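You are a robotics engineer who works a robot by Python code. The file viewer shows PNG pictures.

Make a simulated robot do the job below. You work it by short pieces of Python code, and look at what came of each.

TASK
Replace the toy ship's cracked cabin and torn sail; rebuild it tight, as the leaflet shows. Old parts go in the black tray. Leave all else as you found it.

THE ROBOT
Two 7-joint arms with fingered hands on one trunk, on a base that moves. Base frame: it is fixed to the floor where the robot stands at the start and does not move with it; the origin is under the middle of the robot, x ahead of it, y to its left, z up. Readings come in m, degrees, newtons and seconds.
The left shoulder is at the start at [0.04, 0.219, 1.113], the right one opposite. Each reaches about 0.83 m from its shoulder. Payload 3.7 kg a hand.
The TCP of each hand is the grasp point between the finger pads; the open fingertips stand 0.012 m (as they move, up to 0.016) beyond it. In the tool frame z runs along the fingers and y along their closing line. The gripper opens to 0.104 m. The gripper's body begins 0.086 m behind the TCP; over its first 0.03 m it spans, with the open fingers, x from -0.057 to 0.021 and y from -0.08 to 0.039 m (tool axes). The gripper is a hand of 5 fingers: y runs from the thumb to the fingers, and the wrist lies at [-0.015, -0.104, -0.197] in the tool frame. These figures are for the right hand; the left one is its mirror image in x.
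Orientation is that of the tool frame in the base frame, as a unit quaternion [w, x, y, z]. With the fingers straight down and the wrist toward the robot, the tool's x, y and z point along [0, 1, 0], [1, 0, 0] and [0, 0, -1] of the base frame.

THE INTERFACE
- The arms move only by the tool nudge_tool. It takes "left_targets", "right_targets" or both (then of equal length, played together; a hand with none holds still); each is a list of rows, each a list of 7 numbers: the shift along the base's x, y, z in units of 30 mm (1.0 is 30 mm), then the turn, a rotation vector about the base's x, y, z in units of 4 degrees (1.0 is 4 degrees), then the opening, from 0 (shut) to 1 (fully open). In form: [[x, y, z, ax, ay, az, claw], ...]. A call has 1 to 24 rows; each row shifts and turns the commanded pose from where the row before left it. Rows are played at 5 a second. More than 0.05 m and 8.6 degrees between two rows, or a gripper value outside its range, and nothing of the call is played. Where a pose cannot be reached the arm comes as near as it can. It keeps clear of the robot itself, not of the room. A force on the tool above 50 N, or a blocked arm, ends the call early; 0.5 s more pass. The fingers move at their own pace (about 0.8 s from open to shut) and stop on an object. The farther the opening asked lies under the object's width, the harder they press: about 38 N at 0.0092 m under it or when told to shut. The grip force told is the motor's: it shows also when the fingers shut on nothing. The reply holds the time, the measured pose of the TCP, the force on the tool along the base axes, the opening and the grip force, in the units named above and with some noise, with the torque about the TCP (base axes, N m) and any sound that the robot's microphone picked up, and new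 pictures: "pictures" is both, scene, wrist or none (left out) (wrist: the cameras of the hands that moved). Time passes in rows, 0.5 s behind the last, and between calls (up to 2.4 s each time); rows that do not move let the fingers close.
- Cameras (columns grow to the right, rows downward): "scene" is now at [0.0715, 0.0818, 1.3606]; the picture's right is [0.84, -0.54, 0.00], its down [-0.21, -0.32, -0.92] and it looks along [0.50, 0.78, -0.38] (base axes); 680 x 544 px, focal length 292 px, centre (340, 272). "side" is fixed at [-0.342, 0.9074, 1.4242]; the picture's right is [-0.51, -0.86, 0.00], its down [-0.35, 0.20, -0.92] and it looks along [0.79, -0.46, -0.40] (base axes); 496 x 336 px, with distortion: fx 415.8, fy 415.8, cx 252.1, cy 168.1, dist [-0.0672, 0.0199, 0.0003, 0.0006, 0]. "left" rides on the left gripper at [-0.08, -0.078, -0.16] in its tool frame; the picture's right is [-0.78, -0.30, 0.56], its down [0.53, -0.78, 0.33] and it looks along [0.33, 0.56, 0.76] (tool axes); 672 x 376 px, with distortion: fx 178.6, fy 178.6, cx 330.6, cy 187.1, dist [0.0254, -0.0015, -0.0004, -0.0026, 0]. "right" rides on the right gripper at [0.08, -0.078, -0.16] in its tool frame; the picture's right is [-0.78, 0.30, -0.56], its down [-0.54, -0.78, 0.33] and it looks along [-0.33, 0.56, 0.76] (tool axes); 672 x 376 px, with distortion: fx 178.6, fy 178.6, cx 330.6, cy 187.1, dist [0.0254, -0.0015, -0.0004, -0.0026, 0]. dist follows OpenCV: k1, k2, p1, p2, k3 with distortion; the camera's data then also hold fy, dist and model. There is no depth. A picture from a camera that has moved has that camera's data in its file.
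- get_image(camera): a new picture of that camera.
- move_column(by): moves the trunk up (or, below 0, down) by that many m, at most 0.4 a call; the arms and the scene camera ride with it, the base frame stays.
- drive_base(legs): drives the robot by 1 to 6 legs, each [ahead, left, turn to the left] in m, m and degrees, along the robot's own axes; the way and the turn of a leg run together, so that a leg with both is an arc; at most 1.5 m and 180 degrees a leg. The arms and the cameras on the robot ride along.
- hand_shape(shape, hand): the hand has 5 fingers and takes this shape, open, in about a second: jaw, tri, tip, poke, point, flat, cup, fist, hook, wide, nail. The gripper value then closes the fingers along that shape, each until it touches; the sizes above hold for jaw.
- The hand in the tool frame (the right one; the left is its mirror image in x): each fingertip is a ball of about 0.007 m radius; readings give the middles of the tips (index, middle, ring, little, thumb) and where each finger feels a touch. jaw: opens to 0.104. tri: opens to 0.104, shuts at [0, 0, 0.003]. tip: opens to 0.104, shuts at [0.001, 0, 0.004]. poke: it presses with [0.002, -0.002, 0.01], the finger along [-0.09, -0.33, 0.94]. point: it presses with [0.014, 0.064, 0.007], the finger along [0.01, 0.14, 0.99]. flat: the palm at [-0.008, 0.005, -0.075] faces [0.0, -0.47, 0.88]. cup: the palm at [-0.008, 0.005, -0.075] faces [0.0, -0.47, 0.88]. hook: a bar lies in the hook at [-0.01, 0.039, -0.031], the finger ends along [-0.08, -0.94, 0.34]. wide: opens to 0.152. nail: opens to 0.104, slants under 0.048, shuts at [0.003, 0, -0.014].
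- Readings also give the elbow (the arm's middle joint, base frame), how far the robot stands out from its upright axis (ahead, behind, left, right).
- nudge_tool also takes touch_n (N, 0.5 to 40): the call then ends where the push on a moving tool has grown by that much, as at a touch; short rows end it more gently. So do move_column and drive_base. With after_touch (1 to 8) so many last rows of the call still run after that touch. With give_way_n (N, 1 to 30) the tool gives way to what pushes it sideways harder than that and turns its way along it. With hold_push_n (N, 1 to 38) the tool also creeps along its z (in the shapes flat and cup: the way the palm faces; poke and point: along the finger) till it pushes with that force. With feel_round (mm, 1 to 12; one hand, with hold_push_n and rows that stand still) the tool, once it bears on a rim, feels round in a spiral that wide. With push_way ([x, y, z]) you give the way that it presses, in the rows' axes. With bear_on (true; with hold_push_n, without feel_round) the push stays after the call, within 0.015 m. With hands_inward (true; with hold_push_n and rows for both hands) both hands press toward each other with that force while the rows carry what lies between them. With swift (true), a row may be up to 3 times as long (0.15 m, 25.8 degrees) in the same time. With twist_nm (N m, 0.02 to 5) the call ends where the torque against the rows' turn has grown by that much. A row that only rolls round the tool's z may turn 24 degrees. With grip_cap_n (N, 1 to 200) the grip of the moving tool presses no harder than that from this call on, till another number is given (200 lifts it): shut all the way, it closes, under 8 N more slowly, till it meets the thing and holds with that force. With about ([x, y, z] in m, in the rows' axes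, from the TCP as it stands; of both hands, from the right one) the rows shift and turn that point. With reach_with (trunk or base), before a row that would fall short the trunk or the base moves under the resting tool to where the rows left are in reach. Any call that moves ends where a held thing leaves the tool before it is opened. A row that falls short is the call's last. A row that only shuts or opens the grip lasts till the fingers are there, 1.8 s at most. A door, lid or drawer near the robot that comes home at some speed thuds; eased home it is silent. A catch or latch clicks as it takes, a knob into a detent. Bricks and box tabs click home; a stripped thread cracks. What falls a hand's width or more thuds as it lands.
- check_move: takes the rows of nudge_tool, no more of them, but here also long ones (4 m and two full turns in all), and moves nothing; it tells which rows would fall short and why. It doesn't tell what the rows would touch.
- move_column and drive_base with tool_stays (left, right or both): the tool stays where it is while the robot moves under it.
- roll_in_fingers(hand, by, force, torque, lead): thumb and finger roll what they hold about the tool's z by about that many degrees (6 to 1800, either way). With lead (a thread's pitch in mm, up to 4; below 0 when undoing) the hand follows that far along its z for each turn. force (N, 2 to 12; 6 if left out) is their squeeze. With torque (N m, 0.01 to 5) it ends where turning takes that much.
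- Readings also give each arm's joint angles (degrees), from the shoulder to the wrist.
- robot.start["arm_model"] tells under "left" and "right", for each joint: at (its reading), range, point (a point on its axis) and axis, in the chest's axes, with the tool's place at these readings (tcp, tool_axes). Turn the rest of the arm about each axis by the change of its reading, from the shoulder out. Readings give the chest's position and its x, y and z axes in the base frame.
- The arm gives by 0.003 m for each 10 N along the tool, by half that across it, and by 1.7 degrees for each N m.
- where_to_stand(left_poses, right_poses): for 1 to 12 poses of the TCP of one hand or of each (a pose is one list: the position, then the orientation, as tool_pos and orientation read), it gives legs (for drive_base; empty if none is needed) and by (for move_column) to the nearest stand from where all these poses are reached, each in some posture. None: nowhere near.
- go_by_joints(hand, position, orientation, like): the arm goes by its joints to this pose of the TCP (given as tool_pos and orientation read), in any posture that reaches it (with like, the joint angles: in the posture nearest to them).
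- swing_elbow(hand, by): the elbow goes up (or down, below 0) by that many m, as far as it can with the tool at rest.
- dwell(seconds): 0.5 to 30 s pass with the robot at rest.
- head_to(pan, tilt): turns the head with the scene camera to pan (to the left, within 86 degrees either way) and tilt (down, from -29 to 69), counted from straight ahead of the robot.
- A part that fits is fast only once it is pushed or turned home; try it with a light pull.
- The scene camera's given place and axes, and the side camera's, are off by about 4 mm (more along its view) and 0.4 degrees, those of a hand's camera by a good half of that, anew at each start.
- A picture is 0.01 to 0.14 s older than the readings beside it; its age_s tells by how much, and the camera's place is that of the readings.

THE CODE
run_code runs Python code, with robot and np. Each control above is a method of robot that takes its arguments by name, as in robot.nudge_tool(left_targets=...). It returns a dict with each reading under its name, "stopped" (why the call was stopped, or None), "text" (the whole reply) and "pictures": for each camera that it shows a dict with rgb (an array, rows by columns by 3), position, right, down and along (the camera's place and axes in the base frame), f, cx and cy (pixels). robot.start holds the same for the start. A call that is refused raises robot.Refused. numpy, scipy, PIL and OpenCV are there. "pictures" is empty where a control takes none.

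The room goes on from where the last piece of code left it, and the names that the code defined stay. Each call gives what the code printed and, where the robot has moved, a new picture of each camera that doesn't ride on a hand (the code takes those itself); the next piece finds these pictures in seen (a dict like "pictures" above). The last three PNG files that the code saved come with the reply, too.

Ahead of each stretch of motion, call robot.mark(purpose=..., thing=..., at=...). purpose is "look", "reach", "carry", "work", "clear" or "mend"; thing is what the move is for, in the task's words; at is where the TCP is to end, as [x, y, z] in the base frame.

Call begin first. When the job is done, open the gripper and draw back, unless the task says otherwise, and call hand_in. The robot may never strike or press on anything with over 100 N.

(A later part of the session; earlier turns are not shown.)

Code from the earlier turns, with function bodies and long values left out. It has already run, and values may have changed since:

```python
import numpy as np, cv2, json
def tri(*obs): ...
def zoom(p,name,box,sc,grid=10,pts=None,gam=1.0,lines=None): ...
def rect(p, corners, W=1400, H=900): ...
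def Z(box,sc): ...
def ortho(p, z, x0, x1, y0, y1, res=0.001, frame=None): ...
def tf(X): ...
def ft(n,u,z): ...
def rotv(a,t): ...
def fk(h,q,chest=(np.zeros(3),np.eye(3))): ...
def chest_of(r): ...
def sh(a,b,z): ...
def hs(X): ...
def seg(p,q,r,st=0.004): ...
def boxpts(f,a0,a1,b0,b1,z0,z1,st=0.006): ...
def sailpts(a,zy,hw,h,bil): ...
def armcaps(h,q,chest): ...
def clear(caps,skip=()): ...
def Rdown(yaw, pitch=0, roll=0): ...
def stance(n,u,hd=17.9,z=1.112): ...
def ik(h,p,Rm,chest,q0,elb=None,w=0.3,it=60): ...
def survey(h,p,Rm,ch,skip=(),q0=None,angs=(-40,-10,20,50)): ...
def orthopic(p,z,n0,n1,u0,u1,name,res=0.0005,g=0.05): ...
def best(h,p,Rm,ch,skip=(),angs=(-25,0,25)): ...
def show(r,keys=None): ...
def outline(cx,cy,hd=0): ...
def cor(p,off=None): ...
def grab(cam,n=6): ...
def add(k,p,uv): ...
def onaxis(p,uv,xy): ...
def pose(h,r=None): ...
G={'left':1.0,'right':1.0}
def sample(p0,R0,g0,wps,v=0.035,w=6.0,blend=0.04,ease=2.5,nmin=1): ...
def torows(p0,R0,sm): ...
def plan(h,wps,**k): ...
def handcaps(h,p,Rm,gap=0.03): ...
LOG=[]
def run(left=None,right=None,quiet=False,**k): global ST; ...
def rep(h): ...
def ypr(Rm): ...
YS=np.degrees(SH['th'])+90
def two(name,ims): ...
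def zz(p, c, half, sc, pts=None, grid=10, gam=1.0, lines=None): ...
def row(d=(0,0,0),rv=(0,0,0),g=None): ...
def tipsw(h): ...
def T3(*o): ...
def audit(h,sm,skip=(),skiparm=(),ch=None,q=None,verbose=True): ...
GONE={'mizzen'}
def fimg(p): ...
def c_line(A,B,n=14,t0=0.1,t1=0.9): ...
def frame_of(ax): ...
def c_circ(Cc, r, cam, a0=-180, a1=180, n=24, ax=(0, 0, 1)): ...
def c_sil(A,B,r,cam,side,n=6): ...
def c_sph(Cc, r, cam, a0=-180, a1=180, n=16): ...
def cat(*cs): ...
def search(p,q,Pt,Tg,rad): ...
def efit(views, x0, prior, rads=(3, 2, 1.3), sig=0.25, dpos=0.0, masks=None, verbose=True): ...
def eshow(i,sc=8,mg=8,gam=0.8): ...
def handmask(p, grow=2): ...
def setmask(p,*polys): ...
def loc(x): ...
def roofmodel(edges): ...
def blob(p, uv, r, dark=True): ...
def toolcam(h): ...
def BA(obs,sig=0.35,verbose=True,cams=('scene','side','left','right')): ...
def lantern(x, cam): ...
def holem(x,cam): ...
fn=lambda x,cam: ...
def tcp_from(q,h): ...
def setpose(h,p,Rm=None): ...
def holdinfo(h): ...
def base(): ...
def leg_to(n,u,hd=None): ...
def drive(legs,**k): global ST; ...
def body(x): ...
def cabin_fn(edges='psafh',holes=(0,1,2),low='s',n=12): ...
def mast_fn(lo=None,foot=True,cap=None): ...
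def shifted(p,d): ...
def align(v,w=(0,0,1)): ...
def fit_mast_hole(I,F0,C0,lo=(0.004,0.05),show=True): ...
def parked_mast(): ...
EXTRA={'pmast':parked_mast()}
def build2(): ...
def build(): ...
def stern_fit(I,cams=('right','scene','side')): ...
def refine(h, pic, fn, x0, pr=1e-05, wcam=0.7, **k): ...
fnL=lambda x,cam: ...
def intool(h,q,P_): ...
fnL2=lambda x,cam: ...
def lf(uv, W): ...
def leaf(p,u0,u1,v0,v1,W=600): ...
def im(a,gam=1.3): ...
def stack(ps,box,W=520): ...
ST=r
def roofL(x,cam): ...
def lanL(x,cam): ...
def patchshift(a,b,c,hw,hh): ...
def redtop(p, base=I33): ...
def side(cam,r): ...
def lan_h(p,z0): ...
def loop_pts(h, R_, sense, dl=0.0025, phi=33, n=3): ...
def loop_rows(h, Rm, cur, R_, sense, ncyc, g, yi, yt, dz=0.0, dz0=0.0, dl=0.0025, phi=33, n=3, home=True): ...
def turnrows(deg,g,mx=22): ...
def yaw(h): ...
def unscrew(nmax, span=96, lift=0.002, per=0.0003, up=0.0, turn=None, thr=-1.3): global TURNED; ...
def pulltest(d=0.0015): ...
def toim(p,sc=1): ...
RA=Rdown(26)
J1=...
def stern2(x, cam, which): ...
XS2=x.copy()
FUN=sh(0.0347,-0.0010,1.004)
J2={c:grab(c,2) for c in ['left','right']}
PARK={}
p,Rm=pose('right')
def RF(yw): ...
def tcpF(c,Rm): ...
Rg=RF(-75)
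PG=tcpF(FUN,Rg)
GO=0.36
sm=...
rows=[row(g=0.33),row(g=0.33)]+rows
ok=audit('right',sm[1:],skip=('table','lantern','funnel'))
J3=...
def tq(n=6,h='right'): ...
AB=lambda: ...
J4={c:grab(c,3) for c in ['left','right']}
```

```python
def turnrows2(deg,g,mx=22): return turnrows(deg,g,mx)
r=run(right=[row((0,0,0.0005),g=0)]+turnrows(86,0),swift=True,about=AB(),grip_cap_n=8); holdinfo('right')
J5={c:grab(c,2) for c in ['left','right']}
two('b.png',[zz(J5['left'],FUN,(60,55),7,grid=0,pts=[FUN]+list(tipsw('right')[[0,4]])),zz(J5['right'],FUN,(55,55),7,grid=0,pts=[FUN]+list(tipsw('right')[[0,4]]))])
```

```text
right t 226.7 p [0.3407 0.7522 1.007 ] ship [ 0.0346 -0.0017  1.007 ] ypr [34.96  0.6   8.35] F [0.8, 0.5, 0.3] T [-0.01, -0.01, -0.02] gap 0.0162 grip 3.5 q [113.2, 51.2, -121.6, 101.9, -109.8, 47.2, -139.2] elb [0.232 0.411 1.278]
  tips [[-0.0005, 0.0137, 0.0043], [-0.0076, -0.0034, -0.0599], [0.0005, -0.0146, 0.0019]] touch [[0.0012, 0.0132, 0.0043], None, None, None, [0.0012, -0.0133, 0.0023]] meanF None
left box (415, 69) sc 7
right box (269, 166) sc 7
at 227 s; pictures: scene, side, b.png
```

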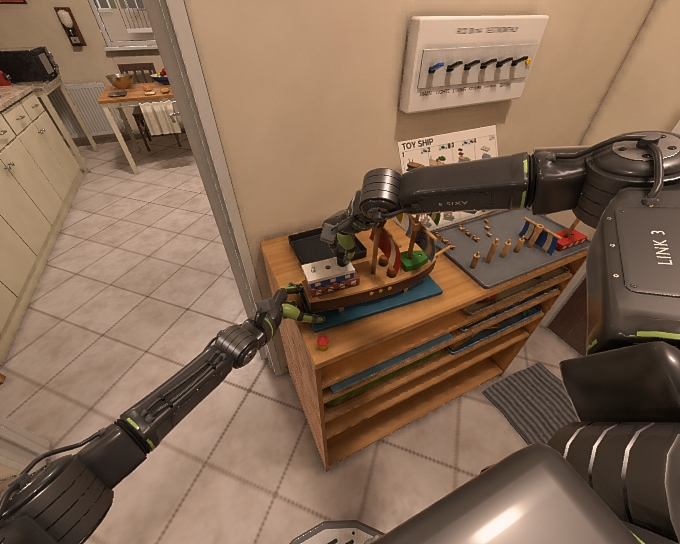

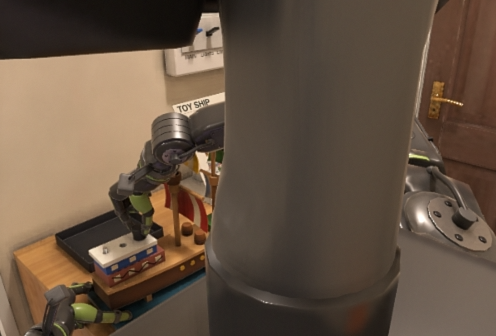

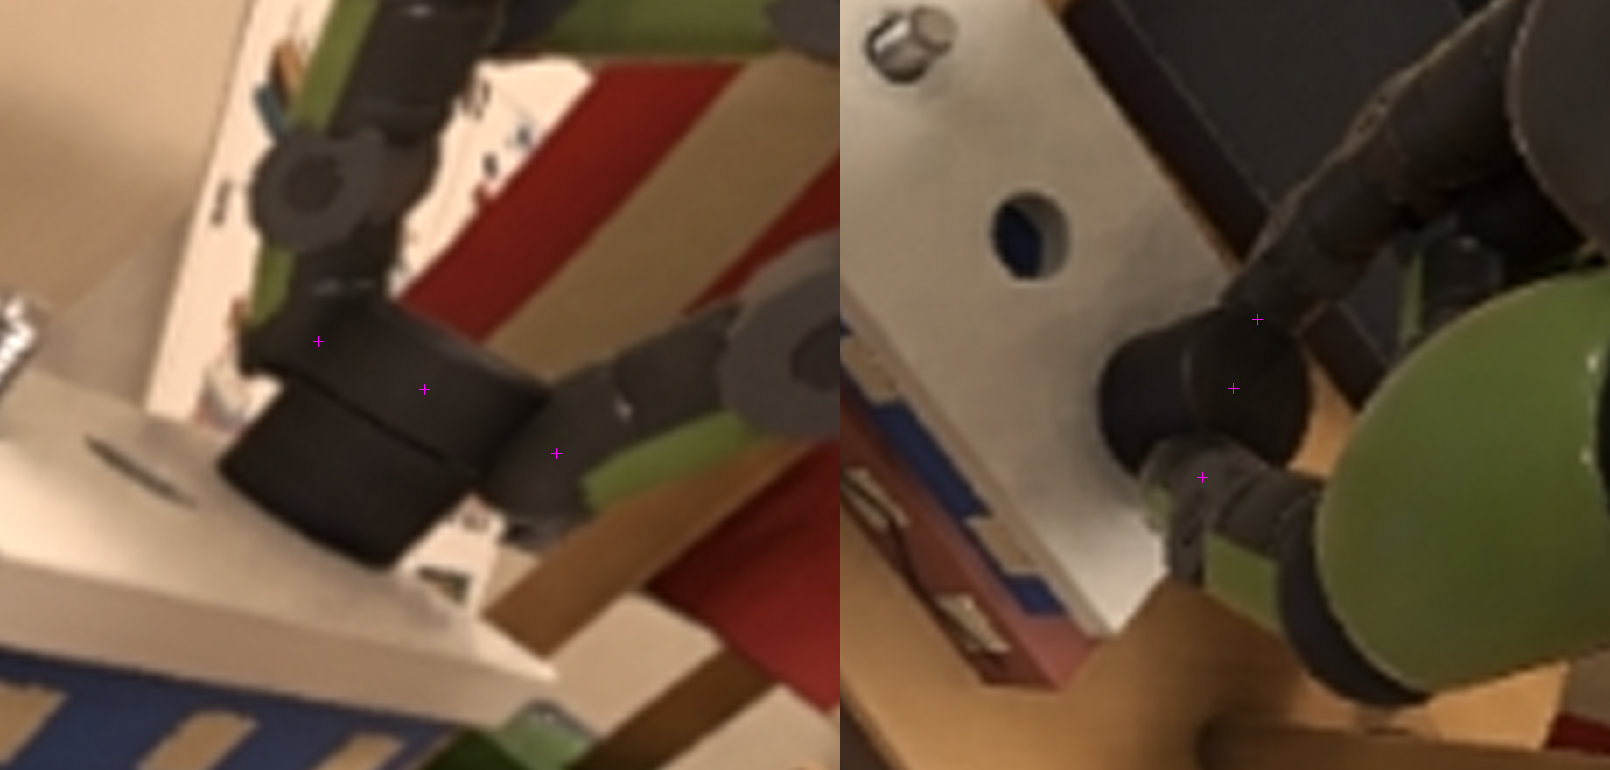

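```python
def funL(x,cam):
    T=loc(XS2[:4]); F0=T(XS2[8],XS2[9],x[0]); e=np.array([0,0,1.]); L_,W_,t=XS2[14:17]
    return cat(c_line(T(-L_,-W_,0),T(-L_,W_,0),8),c_line(T(-L_,-W_,-t),T(L_,-W_,-t),14),c_line(T(-L_,-W_,0),T(L_,-W_,0),12),c_circ(T(0,0,0),0.0067,cam,n=12),c_circ(F0,0.0118,cam,-65,65,24),c_sil(F0+e*.002,F0+e*.008,0.0121,cam,1,4),c_sil(F0+e*.002,F0+e*.008,0.0121,cam,-1,4))
def fun_h(p,z0=0):
    x,sd=efit([(p,funL)],[z0],[0.003],dpos=0.002,verbose=False,rads=(3,2,1.3)); return round(x[0]*1000,2)
print([fun_h(j['left']) for j in (J1,J2,J3,J4,J5)])
eshow(0).save('a.png')
```

```text
[np.float64(0.35), np.float64(0.34), np.float64(0.26), np.float64(0.39), np.float64(0.61)]
at 227 s; pictures: a.png
```

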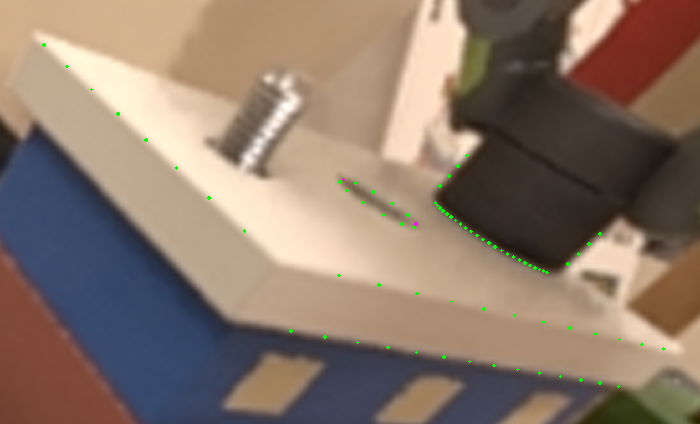

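```python
TURNED=110
def unscrew2(nmax,span=110,lift=0.0015,per=0.00038,up=0.0,thr=-1.2,cap=9,meas=None,h='right'):
    global TURNED
    for k in range(nmax):
        t=ST.get(h+'_touch'); cx=np.zeros(3)
        if t and t[0] and t[4]:
            e=np.array([(t[0][0]+t[4][0])/2-0.0004,(t[0][1]+t[4][1])/2,0]); cx=pose(h)[1]@(0.3*e); cx[2]=0
        run(right=[row((0,0,per-up),g=GO)]+turnrows(-span,GO)+[row(cx,g=GO),row(g=0),row((0,0,lift),g=0)]+turnrows(span,0),quiet=True,swift=True,about=AB(),grip_cap_n=cap); TURNED+=span; up=lift
        F=ST[h+'_wrist_force']; t=ST.get(h+'_touch')
        print(k,TURNED,'t',ST['clock'],'p',hs(ST[h+'_tool_pos']),'yaw %.1f'%yaw(h),'F',F,'Tz',ST[h+'_ft_torque'][2],'gap',ST[h+'_finger_gap'],'grip',ST[h+'_grip_force'],None if not t else (t[0],t[4]),ST['stopped'],'h',meas() if meas else '')
        if ST['stopped'] or not t: return 'odd',up
    return 'held',up
HF=[0.6]
def measF():
    z=fun_h(grab('left',1),HF[-1]/1000+0.0004); HF.append(z); return z
st,up=unscrew2(3,up=0.0005,meas=measF); print(st)
```

```text
0 220 t 232.4 p [ 0.0344 -0.0021  1.0075] yaw 35.3 F [2.8, -0.4, -0.3] Tz -0.02 gap 0.0221 grip 9.6 ([0.0001, 0.0133, 0.0041], [0.0001, -0.0131, 0.0029]) None h 0.91
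1 330 t 237.2 p [ 0.0345 -0.0017  1.0073] yaw 34.8 F [1.6, -2.3, -2.2] Tz -0.03 gap 0.0199 grip 8.9 ([0.0012, 0.013, 0.0051], [-0.0004, -0.0134, 0.0029]) None h 1.28
2 440 t 241.9 p [0.0341 0.0003 1.01  ] yaw 35.4 F [2.5, -0.2, -3.3] Tz -0.04 gap 0.0182 grip 8.9 ([0.0012, 0.0128, 0.0054], [0.0007, -0.0128, 0.0032]) None h 1.6
held
at 242 s; pictures: scene, side
```

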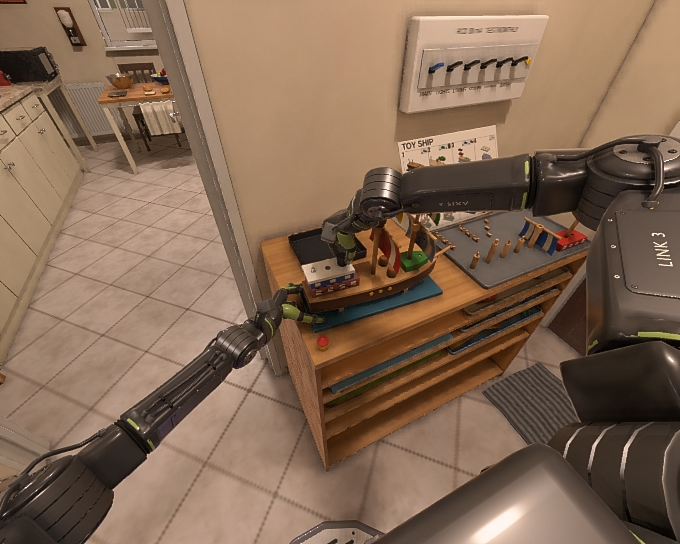

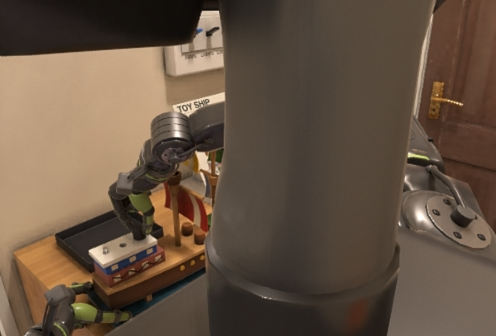

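```python
for i in range(9):
    st,up=unscrew2(1,up=up,meas=measF,per=0.0003)
    if st!='held' or HF[-1]-HF[-2]>0.75: break
print(st,HF)
J6={c:grab(c,2) for c in ['left','right']}
two('b.png',[zz(J6['left'],FUN,(60,55),7,grid=0),zz(J6['right'],FUN,(55,55),7,grid=0)])
```

```text
0 550 t 247.0 p [0.0341 0.0001 1.0095] yaw 35.3 F [2.9, -1.1, -2.8] Tz -0.02 gap 0.0215 grip 9.1 ([-0.0004, 0.0134, 0.0036], [0.0007, -0.0123, 0.0031]) None h 2.04
0 660 t 252.0 p [0.0343 0.0002 1.0099] yaw 35.0 F [2.6, -0.9, -1.4] Tz -0.05 gap 0.0203 grip 8.8 ([-0.0004, 0.0131, 0.004], [0.0001, -0.0132, 0.0031]) None h 2.49
0 770 t 256.9 p [0.0345 0.0004 1.0098] yaw 35.3 F [2.7, 0.5, -1.9] Tz -0.01 gap 0.0204 grip 8.8 ([0.0001, 0.0134, 0.0051], [0.0011, -0.0134, 0.0025]) None h 2.75
0 880 t 261.6 p [ 0.0338 -0.0005  1.0097] yaw 35.3 F [3.9, -0.4, -1.2] Tz -0.02 gap 0.0204 grip 8.6 ([0.0003, 0.0133, 0.0048], [0.0003, -0.0135, 0.0038]) None h 3.21
0 990 t 266.3 p [ 0.0342 -0.0006  1.0097] yaw 35.1 F [2.4, -0.9, -2.2] Tz -0.01 gap 0.0191 grip 9.4 ([0.0001, 0.0128, 0.0051], [0.0008, -0.0126, 0.0034]) None h 3.57
0 1100 t 270.8 p [ 0.0338 -0.0006  1.0102] yaw 35.0 F [0.9, -0.9, -1.6] Tz 0.02 gap 0.0181 grip 8.9 ([0.0008, 0.0132, 0.0041], [0.0005, -0.0129, 0.004]) None h 3.97
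0 1210 t 275.6 p [ 0.034  -0.0011  1.0108] yaw 34.8 F [0.3, -0.7, -0.5] Tz -0.05 gap 0.0232 grip 8.9 ([-0.0009, 0.0138, 0.0044], [-0.0008, -0.013, 0.0027]) None h 5.23
held [0.6, np.float64(0.91), np.float64(1.28), np.float64(1.6), np.float64(2.04), np.float64(2.49), np.float64(2.75), np.float64(3.21), np.float64(3.57), np.float64(3.97), np.float64(5.23)]
left box (415, 66) sc 7
right box (266, 167) sc 7
at 276 s; pictures: scene, side, b.png
```

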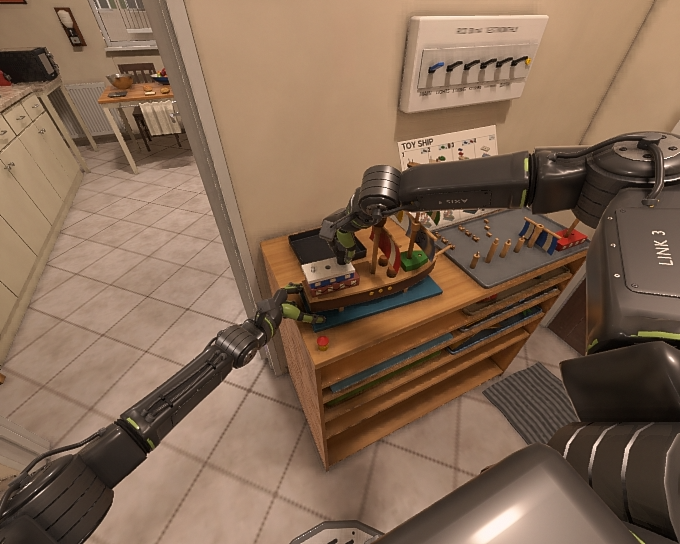

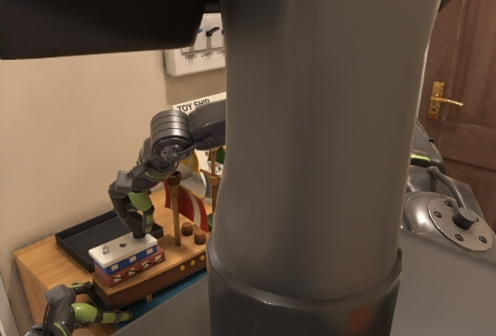

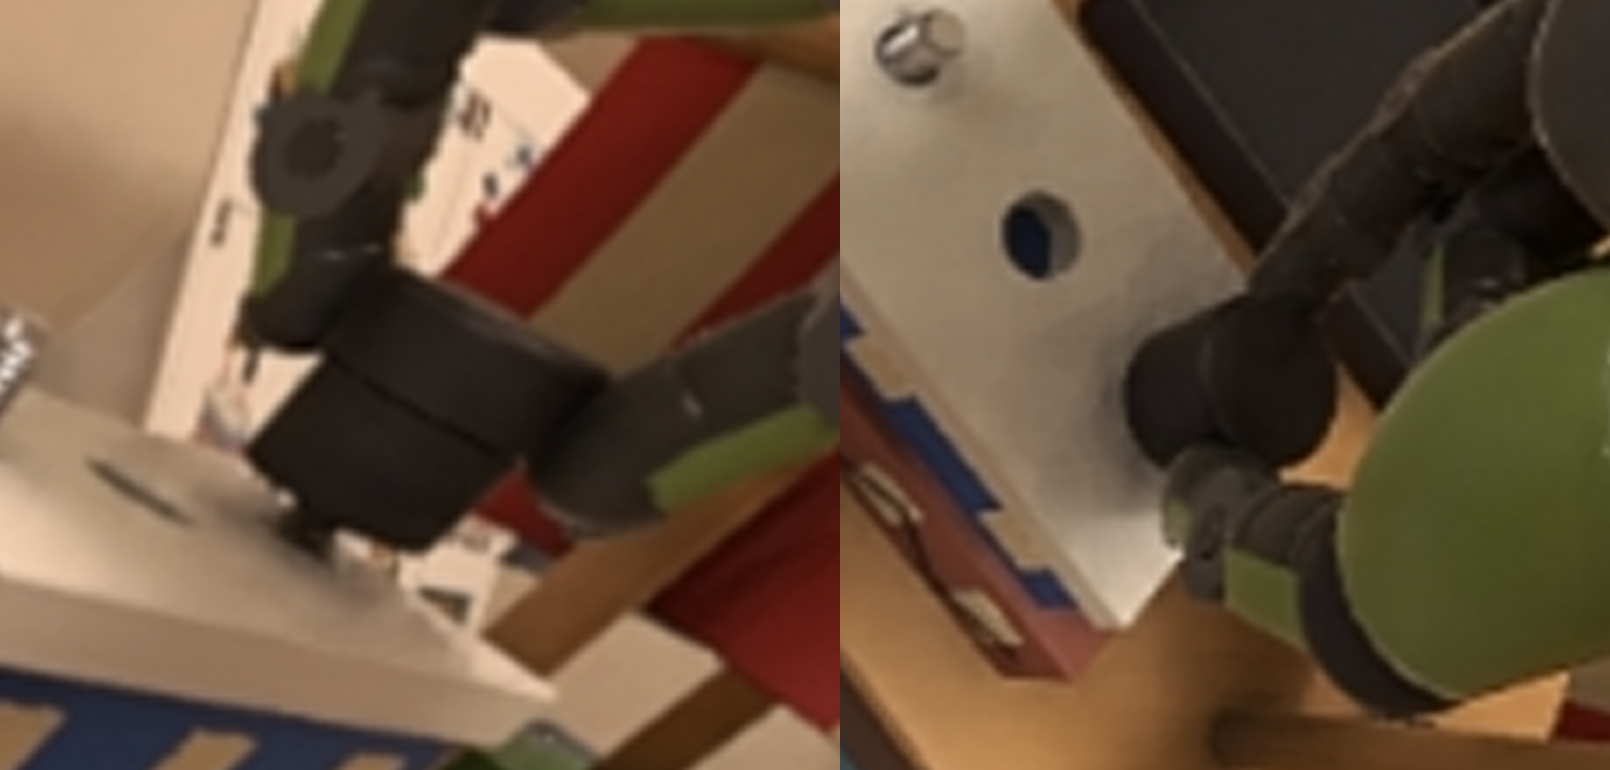

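```python
p,Rm=pose('right'); RB=RF(22)
FUNREF=(J6,pose('right'))
EXTRA['plantern']=seg(ft(0.4553,0.708,0.855),ft(0.4553,0.708,0.872),0.0135); GONE|={'lantern'}; OB=build2()
PF_=ft(0.452,0.672,0.850+0.0205+0.005)
sm,rows=plan('right',[(p+[0,0,0.03],Rm,0,0.011),(ft(0.50,0.645,1.045),RF(28),0),(ft(0.455,0.67,1.0),RB,0),(PF_,RB,0,0.025)],v=0.03,blend=0.025)
ok=audit('right',sm[3:],skip=('table','cabins','funnel'))
for s_ in sm: print(np.round(hs(s_[0]),3),end=' ')
if ok:
    robot.mark(purpose='carry',thing='funnel',at=[float(x) for x in ft(0.452,0.672,0.8705)])
    r=run(right=rows); holdinfo('right')
    if not r['stopped']:
        r=run(right=[row((0,0,-0.002),g=0)]+[row((0,0,-0.0012),g=0)]*6,touch_n=1.5); holdinfo('right')
    J7={c:grab(c,3) for c in ['left','right']}
    two('a.png',[zz(J7['left'],sh(0,0,0.975),(90,60),6,grid=0),zz(J7['right'],pose('right')[0],(60,60),6,grid=0)])
    two('b.png',[toim(J7['left'],1.4),toim(J7['right'],1.4)])
```

```text
right 12 rows; hand (0.006, 'index', 'plantern', 11) arm (0.066, 'fore2', 'main', 0) ikerr 0.0000 q [  97   43 -127  120 -145   64  -88] margin [51 66 20 19 19 48 31] elbow [0.28 0.43 1.22]
[ 0.034 -0.001  1.013] [ 0.034 -0.001  1.019] [ 0.034 -0.001  1.03 ] [ 0.032 -0.005  1.039] [ 0.021 -0.026  1.043] [ 0.008 -0.052  1.043] [-0.002 -0.073  1.031] [-0.011 -0.093  1.012] [-0.017 -0.105  0.991] [-0.018 -0.107  0.967] [-0.018 -0.107  0.943] [-0.018 -0.108  0.919] [-0.019 -0.109  0.895] [-0.019 -0.109  0.88 ] [-0.019 -0.109  0.876] right t 278.9 p [0.2223 0.7791 0.8757] ship [-0.0201 -0.1101  0.8757] ypr [22.23 -0.1   7.67] F [0.3, 0.1, 0.0] T [0.0, -0.04, 0.03] gap 0.0232 grip 9.6 q [97.0, 44.6, -126.2, 120.9, -145.5, 63.3, -88.6] elb [0.274 0.434 1.222]
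  tips [[-0.0006, 0.0182, 0.0044], [-0.0075, -0.0011, -0.0591], [-0.0001, -0.0181, 0.0029]] touch [[0.0002, 0.0129, 0.0032], None, None, None, [-0.0005, -0.0137, 0.0031]] meanF None
right t 280.6 p [0.2235 0.7789 0.8705] ship [-0.0196 -0.109   0.8705] ypr [22.23 -0.1   7.67] F [-0.4, 0.0, 0.4] T [-0.02, 0.01, 0.01] gap 0.023 grip 8.7 q [96.3, 44.4, -126.3, 120.3, -146.0, 62.9, -88.5] elb [0.274 0.437 1.219]
  STOPPED: stopped in row 6 (right hand): the force on the tool changed by as much as was asked; the commanded pose now lies on the row's line, as far along as the tool got
  extra {'stopped in row 6 (right hand)': "the force on the tool changed by as much as was asked; the commanded pose now lies on the row's line, as far along as the tool got"}
  tips [[-0.0006, 0.0182, 0.0044], [-0.0075, -0.0011, -0.0591], [-0.0001, -0.0181, 0.0029]] touch [[-0.0002, 0.0129, 0.0038], None, None, None, [-0.0005, -0.0125, 0.0028]] meanF None
left box (335, 83) sc 6
right box (265, 160) sc 6
at 281 s; pictures: scene, side, a.png, b.png
```

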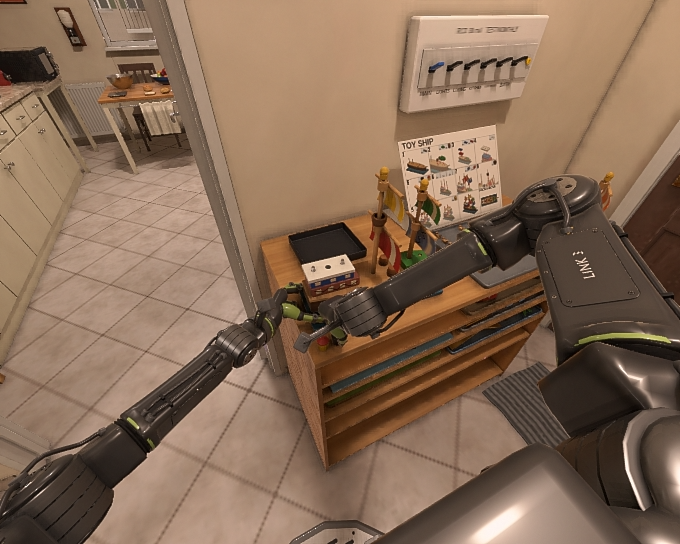

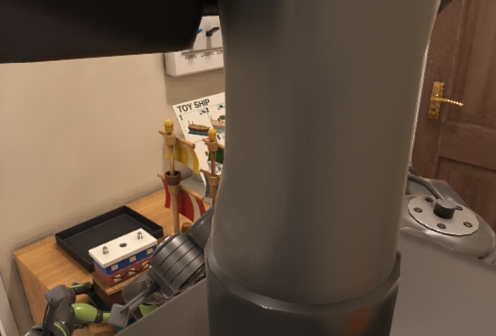

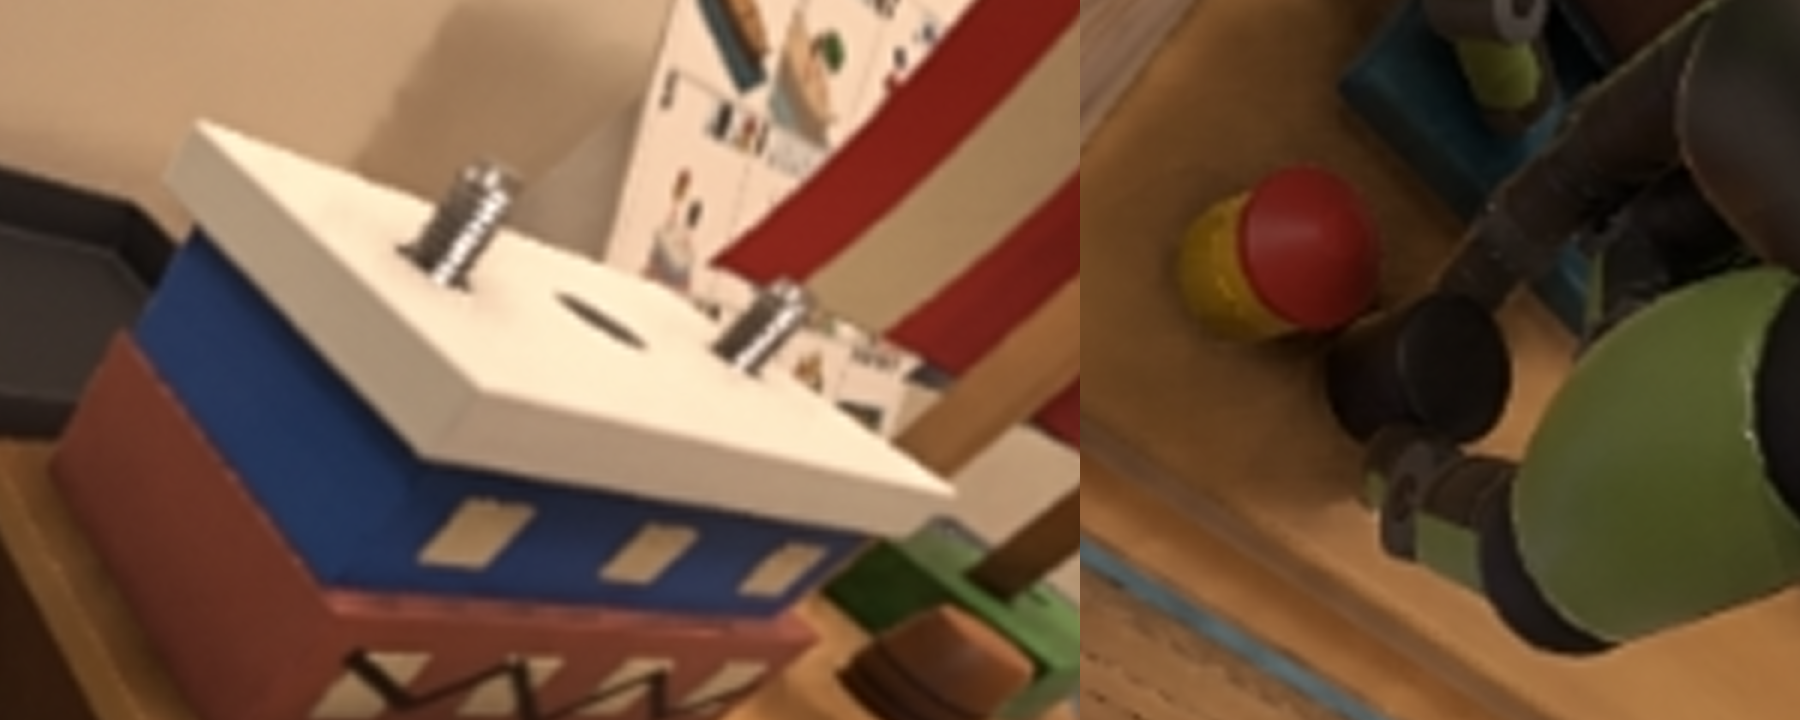

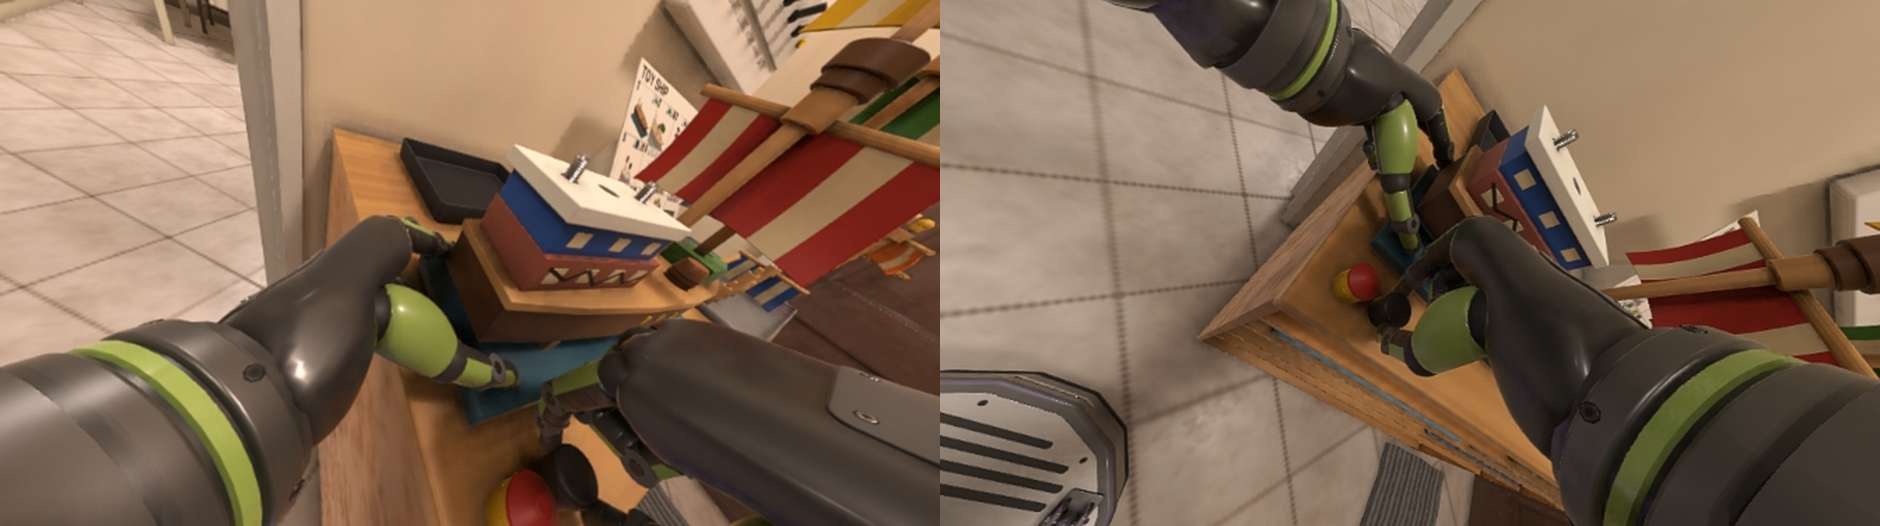

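```python
p,Rm=pose('right'); PARK['funnel']=(np.array([0.2229,0.779,0.8705]),RB); print(tf(PARK['funnel'][0]))
EXTRA['pfunnel']=seg(ft(0.4517,0.6727,0.855),ft(0.4517,0.6727,0.862),0.0131); GONE|={'funnel'}; OB=build2()
RS=Rdown(YS)
CEN=sh(-0.0008,-0.0012,0)   # middle between the studs
PH=CEN+[0,0,1.02]
sm,rows=plan('right',[(p+[0,0,0.04],RB,0.35,0.02),(ft(0.46,0.665,1.0),Rdown(18,0,4),0.45),(PH+ft(-0.05,0,0.012),RS,0.6),(PH,RS,0.8)],v=0.035,w=8,blend=0.03)
rows=[row(g=0.35)]+rows
ok=audit('right',sm[1:],skip=('table',))
if ok:
    robot.mark(purpose='reach',thing='cabin roof',at=[float(x) for x in CEN+[0,0,0.985]])
    r=run(right=rows)
    ST=robot.hand_shape(shape='tri',hand='right'); LOG.append(ST); G['right']=1.0; rep('right'); print(ST['right_fingertips'], ST.get('left_still pressing with'))
    J8={c:grab(c,3) for c in ['left','right']}
    two('b.png',[toim(J8['left'],1.4),toim(J8['right'],1.4)])
# earlier tri tip positions against opening
seen_=set()
for r_ in LOG:
    for h in('left','right'):
        if r_.get(h+'_shape') in('tri',) and round(r_[h+'_finger_gap'],2) not in seen_ and not r_.get(h+'_touch'):
            seen_.add(round(r_[h+'_finger_gap'],2)); print(h,r_[h+'_finger_gap'],[r_[h+'_fingertips'][i] for i in(0,1,4)])
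```

```text
[0.4515 0.6728 0.8705]
right 10 rows; hand (0.004, 'index', 'pfunnel', 0) arm (0.077, 'fore2', 'main', 9) ikerr 0.0000 q [ 112   45 -117  102 -112   58 -111] margin [54 67 21 19 21 49 61] elbow [0.26 0.43 1.28]
right t 284.0 p [0.3322 0.7867 1.0183] ship [-0.0009 -0.0016  1.0183] ypr [13.97 -0.07 -0.09] F [-0.4, 0.2, 0.3] T [0.0, -0.01, 0.0] gap 0.0847 grip 0.0 q [110.7, 46.0, -115.6, 102.1, -113.0, 59.0, -111.6] elb [0.258 0.431 1.277]
right t 284.9 p [0.3324 0.7864 1.0185] ship [-0.0006 -0.0015  1.0185] ypr [13.97  0.09 -0.07] F [0.3, -0.4, 0.0] T [-0.01, -0.02, 0.0] gap 0.1001 grip 0.0 q [110.7, 46.1, -115.6, 102.1, -113.1, 59.0, -111.5] elb [0.258 0.431 1.277]
[[0.0091, 0.0588, 0.0028], [-0.01, 0.0536, 0.0042], [-0.0249, -0.0074, -0.0554], [-0.036, -0.0084, -0.0616], [0.0, -0.0588, 0.0021]] 20
left 0.0434 [[-0.0081, 0.0294, 0.0042], [0.0093, 0.0284, 0.0043], [0.0008, -0.0307, 0.0026]]
right 0.1022 [[0.0083, 0.0585, 0.0034], [-0.0099, 0.0589, 0.0032], [0.0005, -0.0599, 0.0019]]
left 0.0252 [[-0.0077, 0.0187, 0.0043], [0.0086, 0.0196, 0.0045], [0.0007, -0.0208, 0.0025]]
left 0.0 [[-0.0075, 0.0062, 0.0049], [0.0081, -0.0007, 0.0018], [-0.001, 0.0019, 0.0005]]
right 0.0459 [[0.0079, 0.0298, 0.0038], [-0.0091, 0.0301, 0.004], [0.0003, -0.0312, 0.0027]]
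left 0.0169 [[-0.0079, 0.0143, 0.0043], [0.0098, 0.0143, 0.0047], [0.0, -0.0232, 0.0042]]
at 285 s; pictures: scene, side, b.png
```

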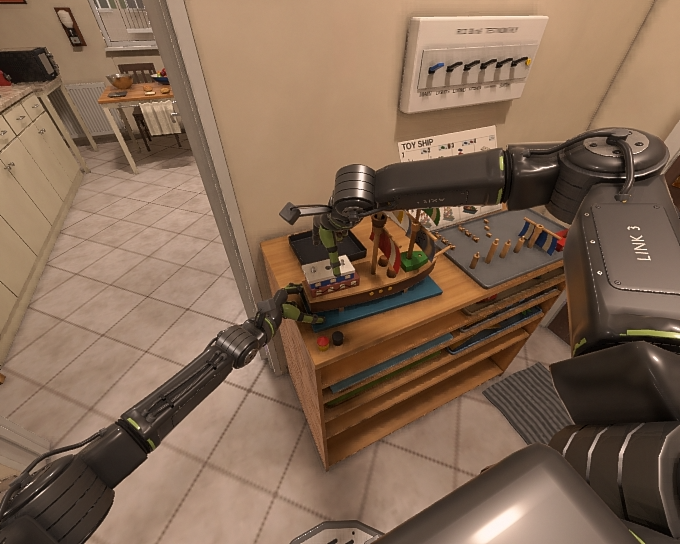

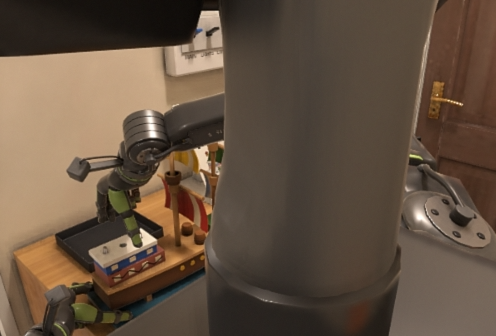

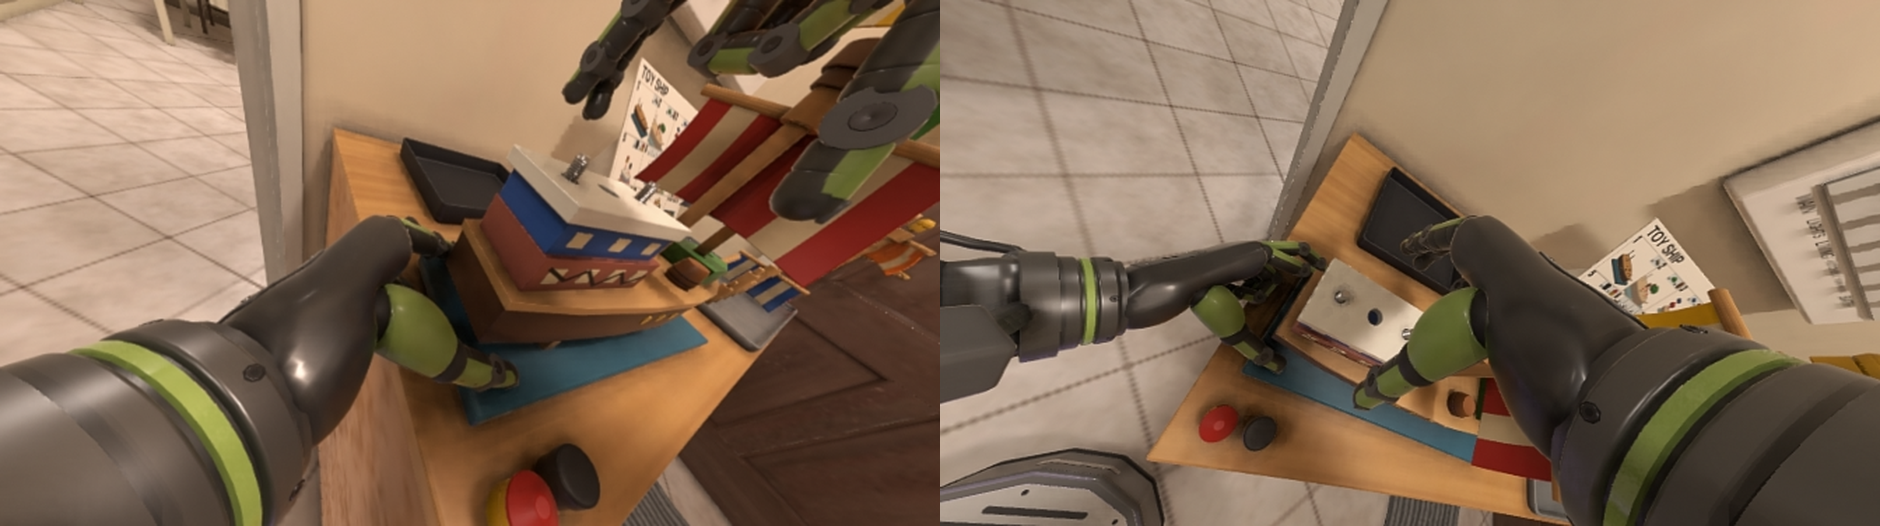

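```python
p,Rm=pose('right'); PGr=CEN+[0,0,0.9858]
sm,rows=plan('right',[(PGr+[0,0,0.012],RS,0.72),(PGr,RS,0.69,0.008)],v=0.014,ease=1.5)
r=run(right=rows+[row(g=0),row(g=0)],grip_cap_n=12); holdinfo('right')
J9={c:grab(c,3) for c in ['left','right']}
two('a.png',[zz(J9['left'],sh(0,0,0.975),(90,65),5,grid=0),zz(J9['right'],pose('right')[0],(75,65),5,grid=0)])
```

```text
right t 287.9 p [0.3329 0.787  0.9868] ship [-0.001  -0.0009  0.9868] ypr [13.97  0.07  0.09] F [1.8, 0.3, -0.2] T [-0.01, -0.01, 0.0] gap 0.0524 grip 12.0 q [108.1, 45.4, -118.3, 102.0, -117.2, 55.8, -108.1] elb [0.26  0.433 1.267]
  tips [[0.0089, 0.0326, 0.0042], [-0.009, 0.0327, 0.0039], [-0.0003, -0.0345, 0.0035]] touch [[0.0089, 0.0289, 0.0034], [-0.0091, 0.028, 0.0033], None, None, [-0.0004, -0.028, 0.0031]] meanF [0.85, -0.03, 0.22]
left box (335, 79) sc 5
right box (250, 156) sc 5
at 288 s; pictures: scene, side, a.png
```

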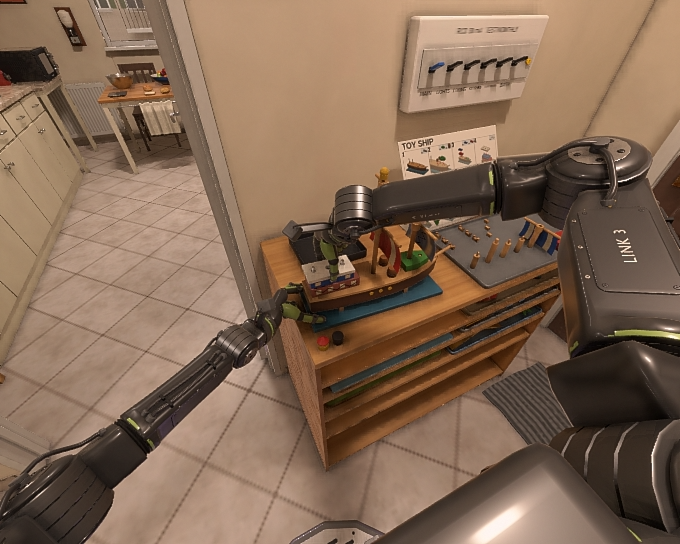

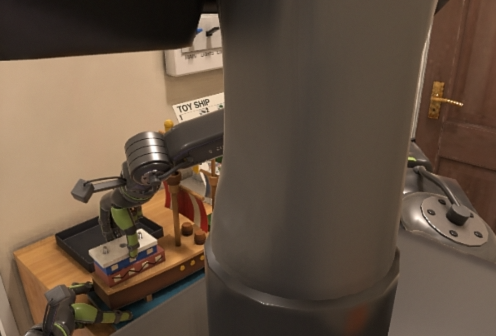

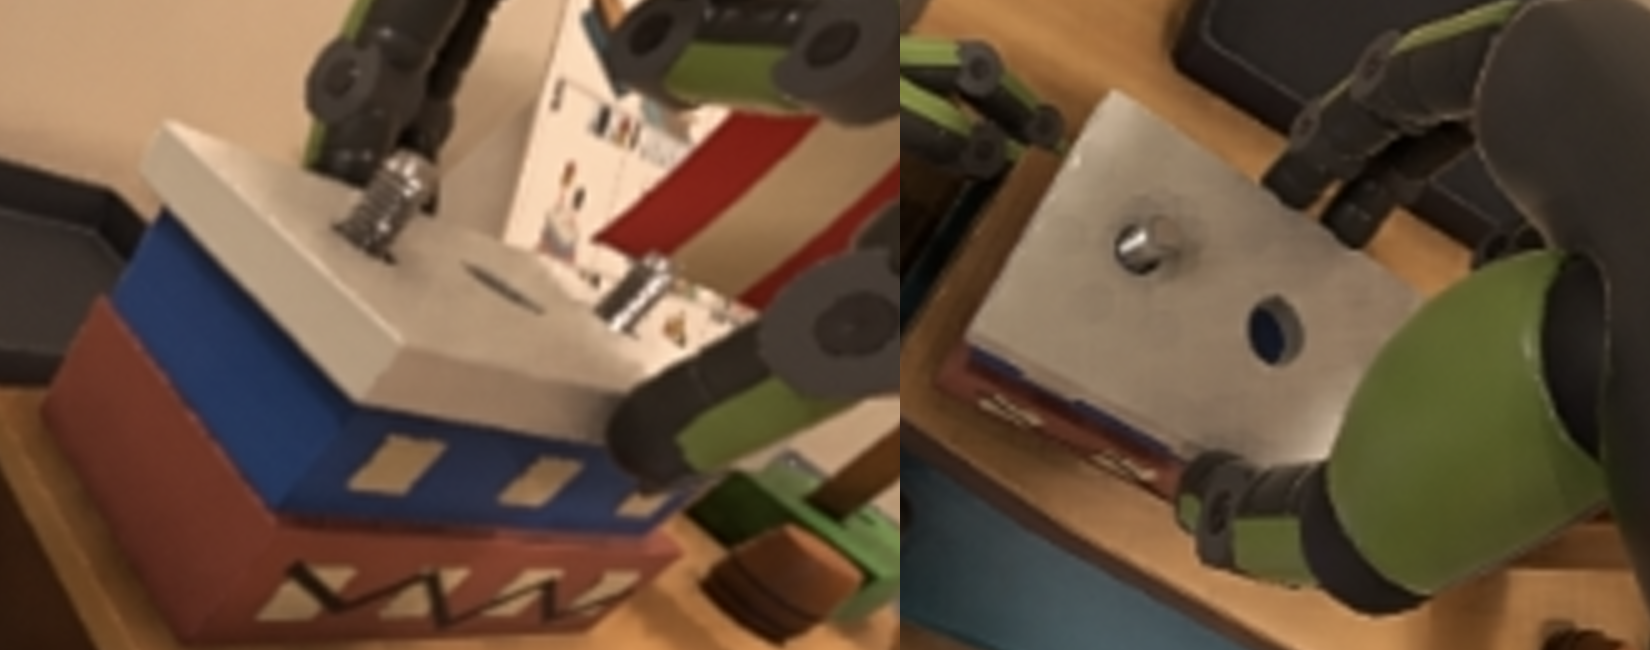

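```python
ROOFREF=(J9,pose('right'))
robot.mark(purpose='carry',thing='cabin roof',at=[float(x) for x in ft(0.442,0.597,0.861)])
r=run(right=[row((0,0,0.002),g=0),row((0,0,0.004),g=0)]+[row((0,0,0.005),g=0)]*4,touch_n=5); holdinfo('right')
J10={c:grab(c,3) for c in ['left','right']}
two('a.png',[zz(J10['left'],sh(0,0,0.985),(90,75),5,grid=0),zz(J10['right'],pose('right')[0],(75,65),5,grid=0)])
```

```text
right t 289.6 p [0.3326 0.7864 1.0124] ship [-0.0005 -0.0013  1.0124] ypr [13.97  0.07  0.09] F [-0.1, -0.4, -0.2] T [0.0, 0.01, -0.01] gap 0.0516 grip 11.8 q [110.7, 45.8, -116.9, 102.1, -113.6, 58.0, -110.7] elb [0.257 0.432 1.284]
  tips [[0.0077, 0.0334, 0.004], [-0.009, 0.0327, 0.0039], [-0.0003, -0.0345, 0.0035]] touch [[0.0081, 0.0281, 0.0043], [-0.0088, 0.0282, 0.0041], None, None, [0.0003, -0.03, 0.0033]] meanF None
left box (343, 58) sc 5
right box (250, 155) sc 5
at 290 s; pictures: scene, side, a.png
```

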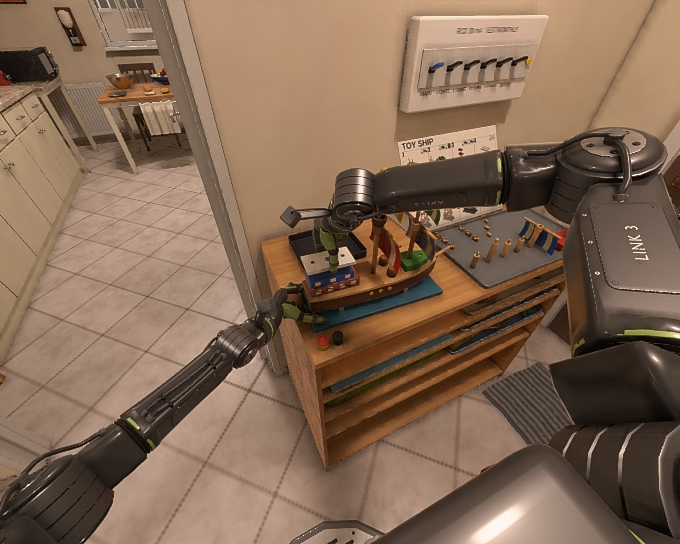

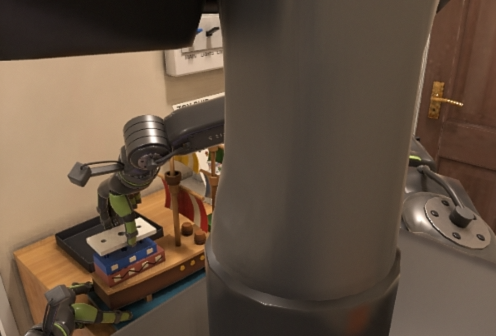

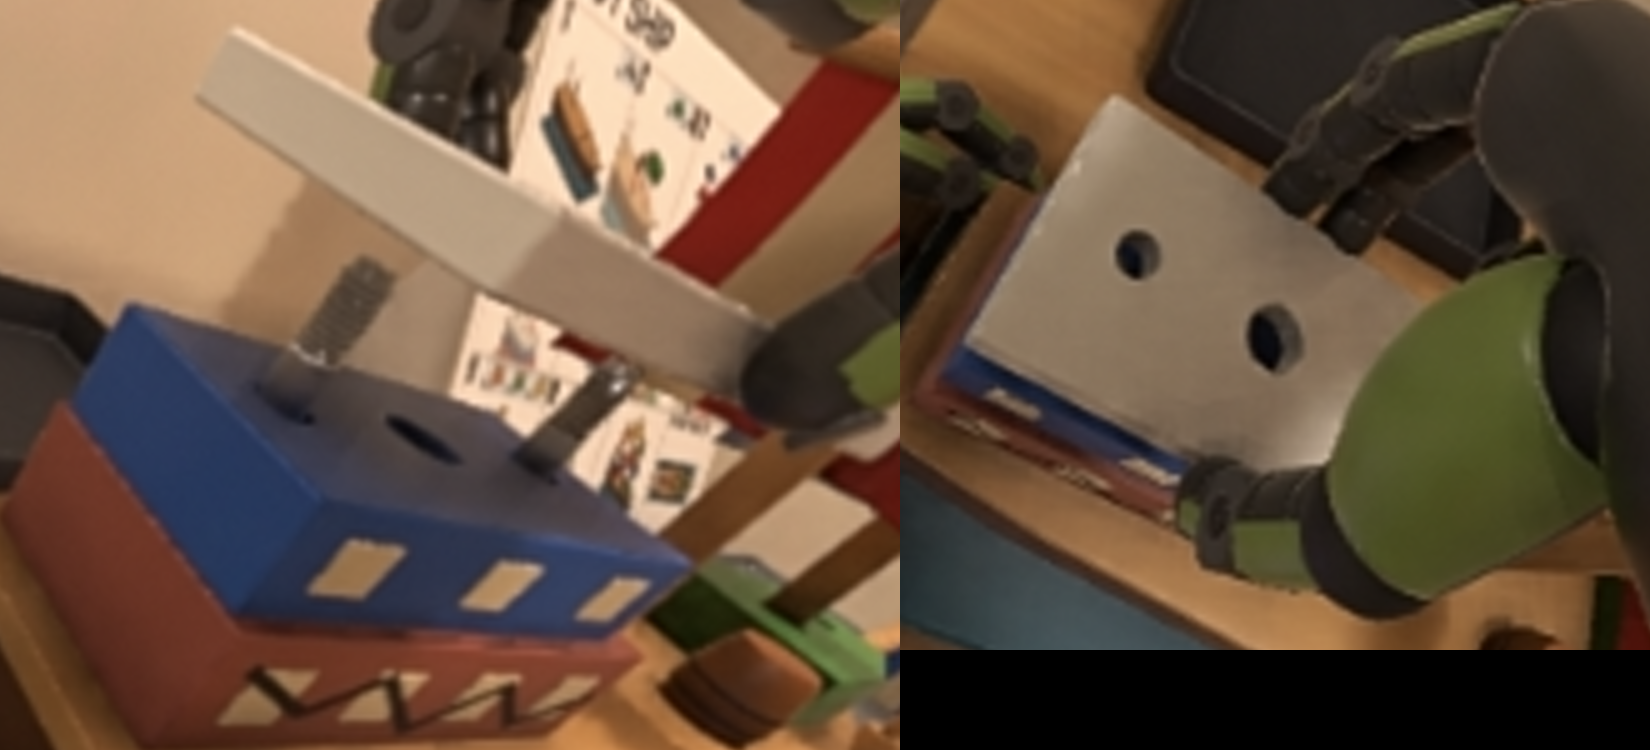

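```python
ROOFUP=(J10,pose('right'))
p,Rm=pose('right')
PRf=sh(0.057,-0.117,0.8605)
print(tf(PRf))
sm,rows=plan('right',[(p+[0,0,0.006],RS,0),(sh(0.01,-0.105,1.016),RS,0),(sh(0.05,-0.124,0.94),RS,0),(sh(0.057,-0.119,0.90),RS,0),(PRf+[0,0,0.006],RS,0,0.02)],v=0.03,blend=0.02)
sm2=[(a,b,0.55) for a,b,_ in sm]
ok=audit('right',sm2[2:],skip=('table','cabins'))
for s_ in sm: print(np.round(hs(s_[0]),3),end=' ')
if ok:
    r=run(right=rows); holdinfo('right')
    J11={c:grab(c,3) for c in ['left','right']}
    two('b.png',[toim(J11['left'],1.4),toim(J11['right'],1.4)])
    two('a.png',[zz(J11['left'],pose('right')[0],(90,65),5,grid=0),zz(J11['right'],pose('right')[0],(75,65),5,grid=0)])
```

```text
[0.4388 0.5966 0.8605]
right 11 rows; hand (0.006, 'middle', 'plate', 10) arm (0.099, 'fore2', 'main', 0) ikerr 0.0000 q [  96   61 -128  122 -149   54  -89] margin [55 73 19 15 15 49 66] elbow [0.2  0.37 1.21]
[-0.    -0.002  1.017] [ 0.001 -0.017  1.018] [ 0.004 -0.044  1.017] [ 0.007 -0.071  1.017] [ 0.01  -0.097  1.015] [ 0.019 -0.109  0.998] [ 0.032 -0.115  0.974] [ 0.044 -0.121  0.951] [ 0.052 -0.122  0.926] [ 0.056 -0.119  0.9  ] [ 0.057 -0.118  0.881] [ 0.057 -0.117  0.87 ] [ 0.057 -0.117  0.866] right t 292.5 p [0.2341 0.7027 0.867 ] ship [ 0.0569 -0.1171  0.867 ] ypr [13.97  0.09 -0.07] F [0.7, -2.0, 0.2] T [0.02, -0.04, 0.0] gap 0.0513 grip 11.7 q [93.8, 63.0, -124.1, 122.0, -148.3, 54.6, -91.7] elb [0.193 0.372 1.202]
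  tips [[0.0077, 0.0334, 0.004], [-0.009, 0.0327, 0.0039], [-0.0003, -0.0345, 0.0035]] touch [[0.0076, 0.028, 0.0037], [-0.0086, 0.031, 0.0036], None, None, [0.0, -0.0299, 0.0024]] meanF None
left box (372, 252) sc 5
right box (250, 156) sc 5
at 292 s; pictures: scene, side, b.png, a.png
```

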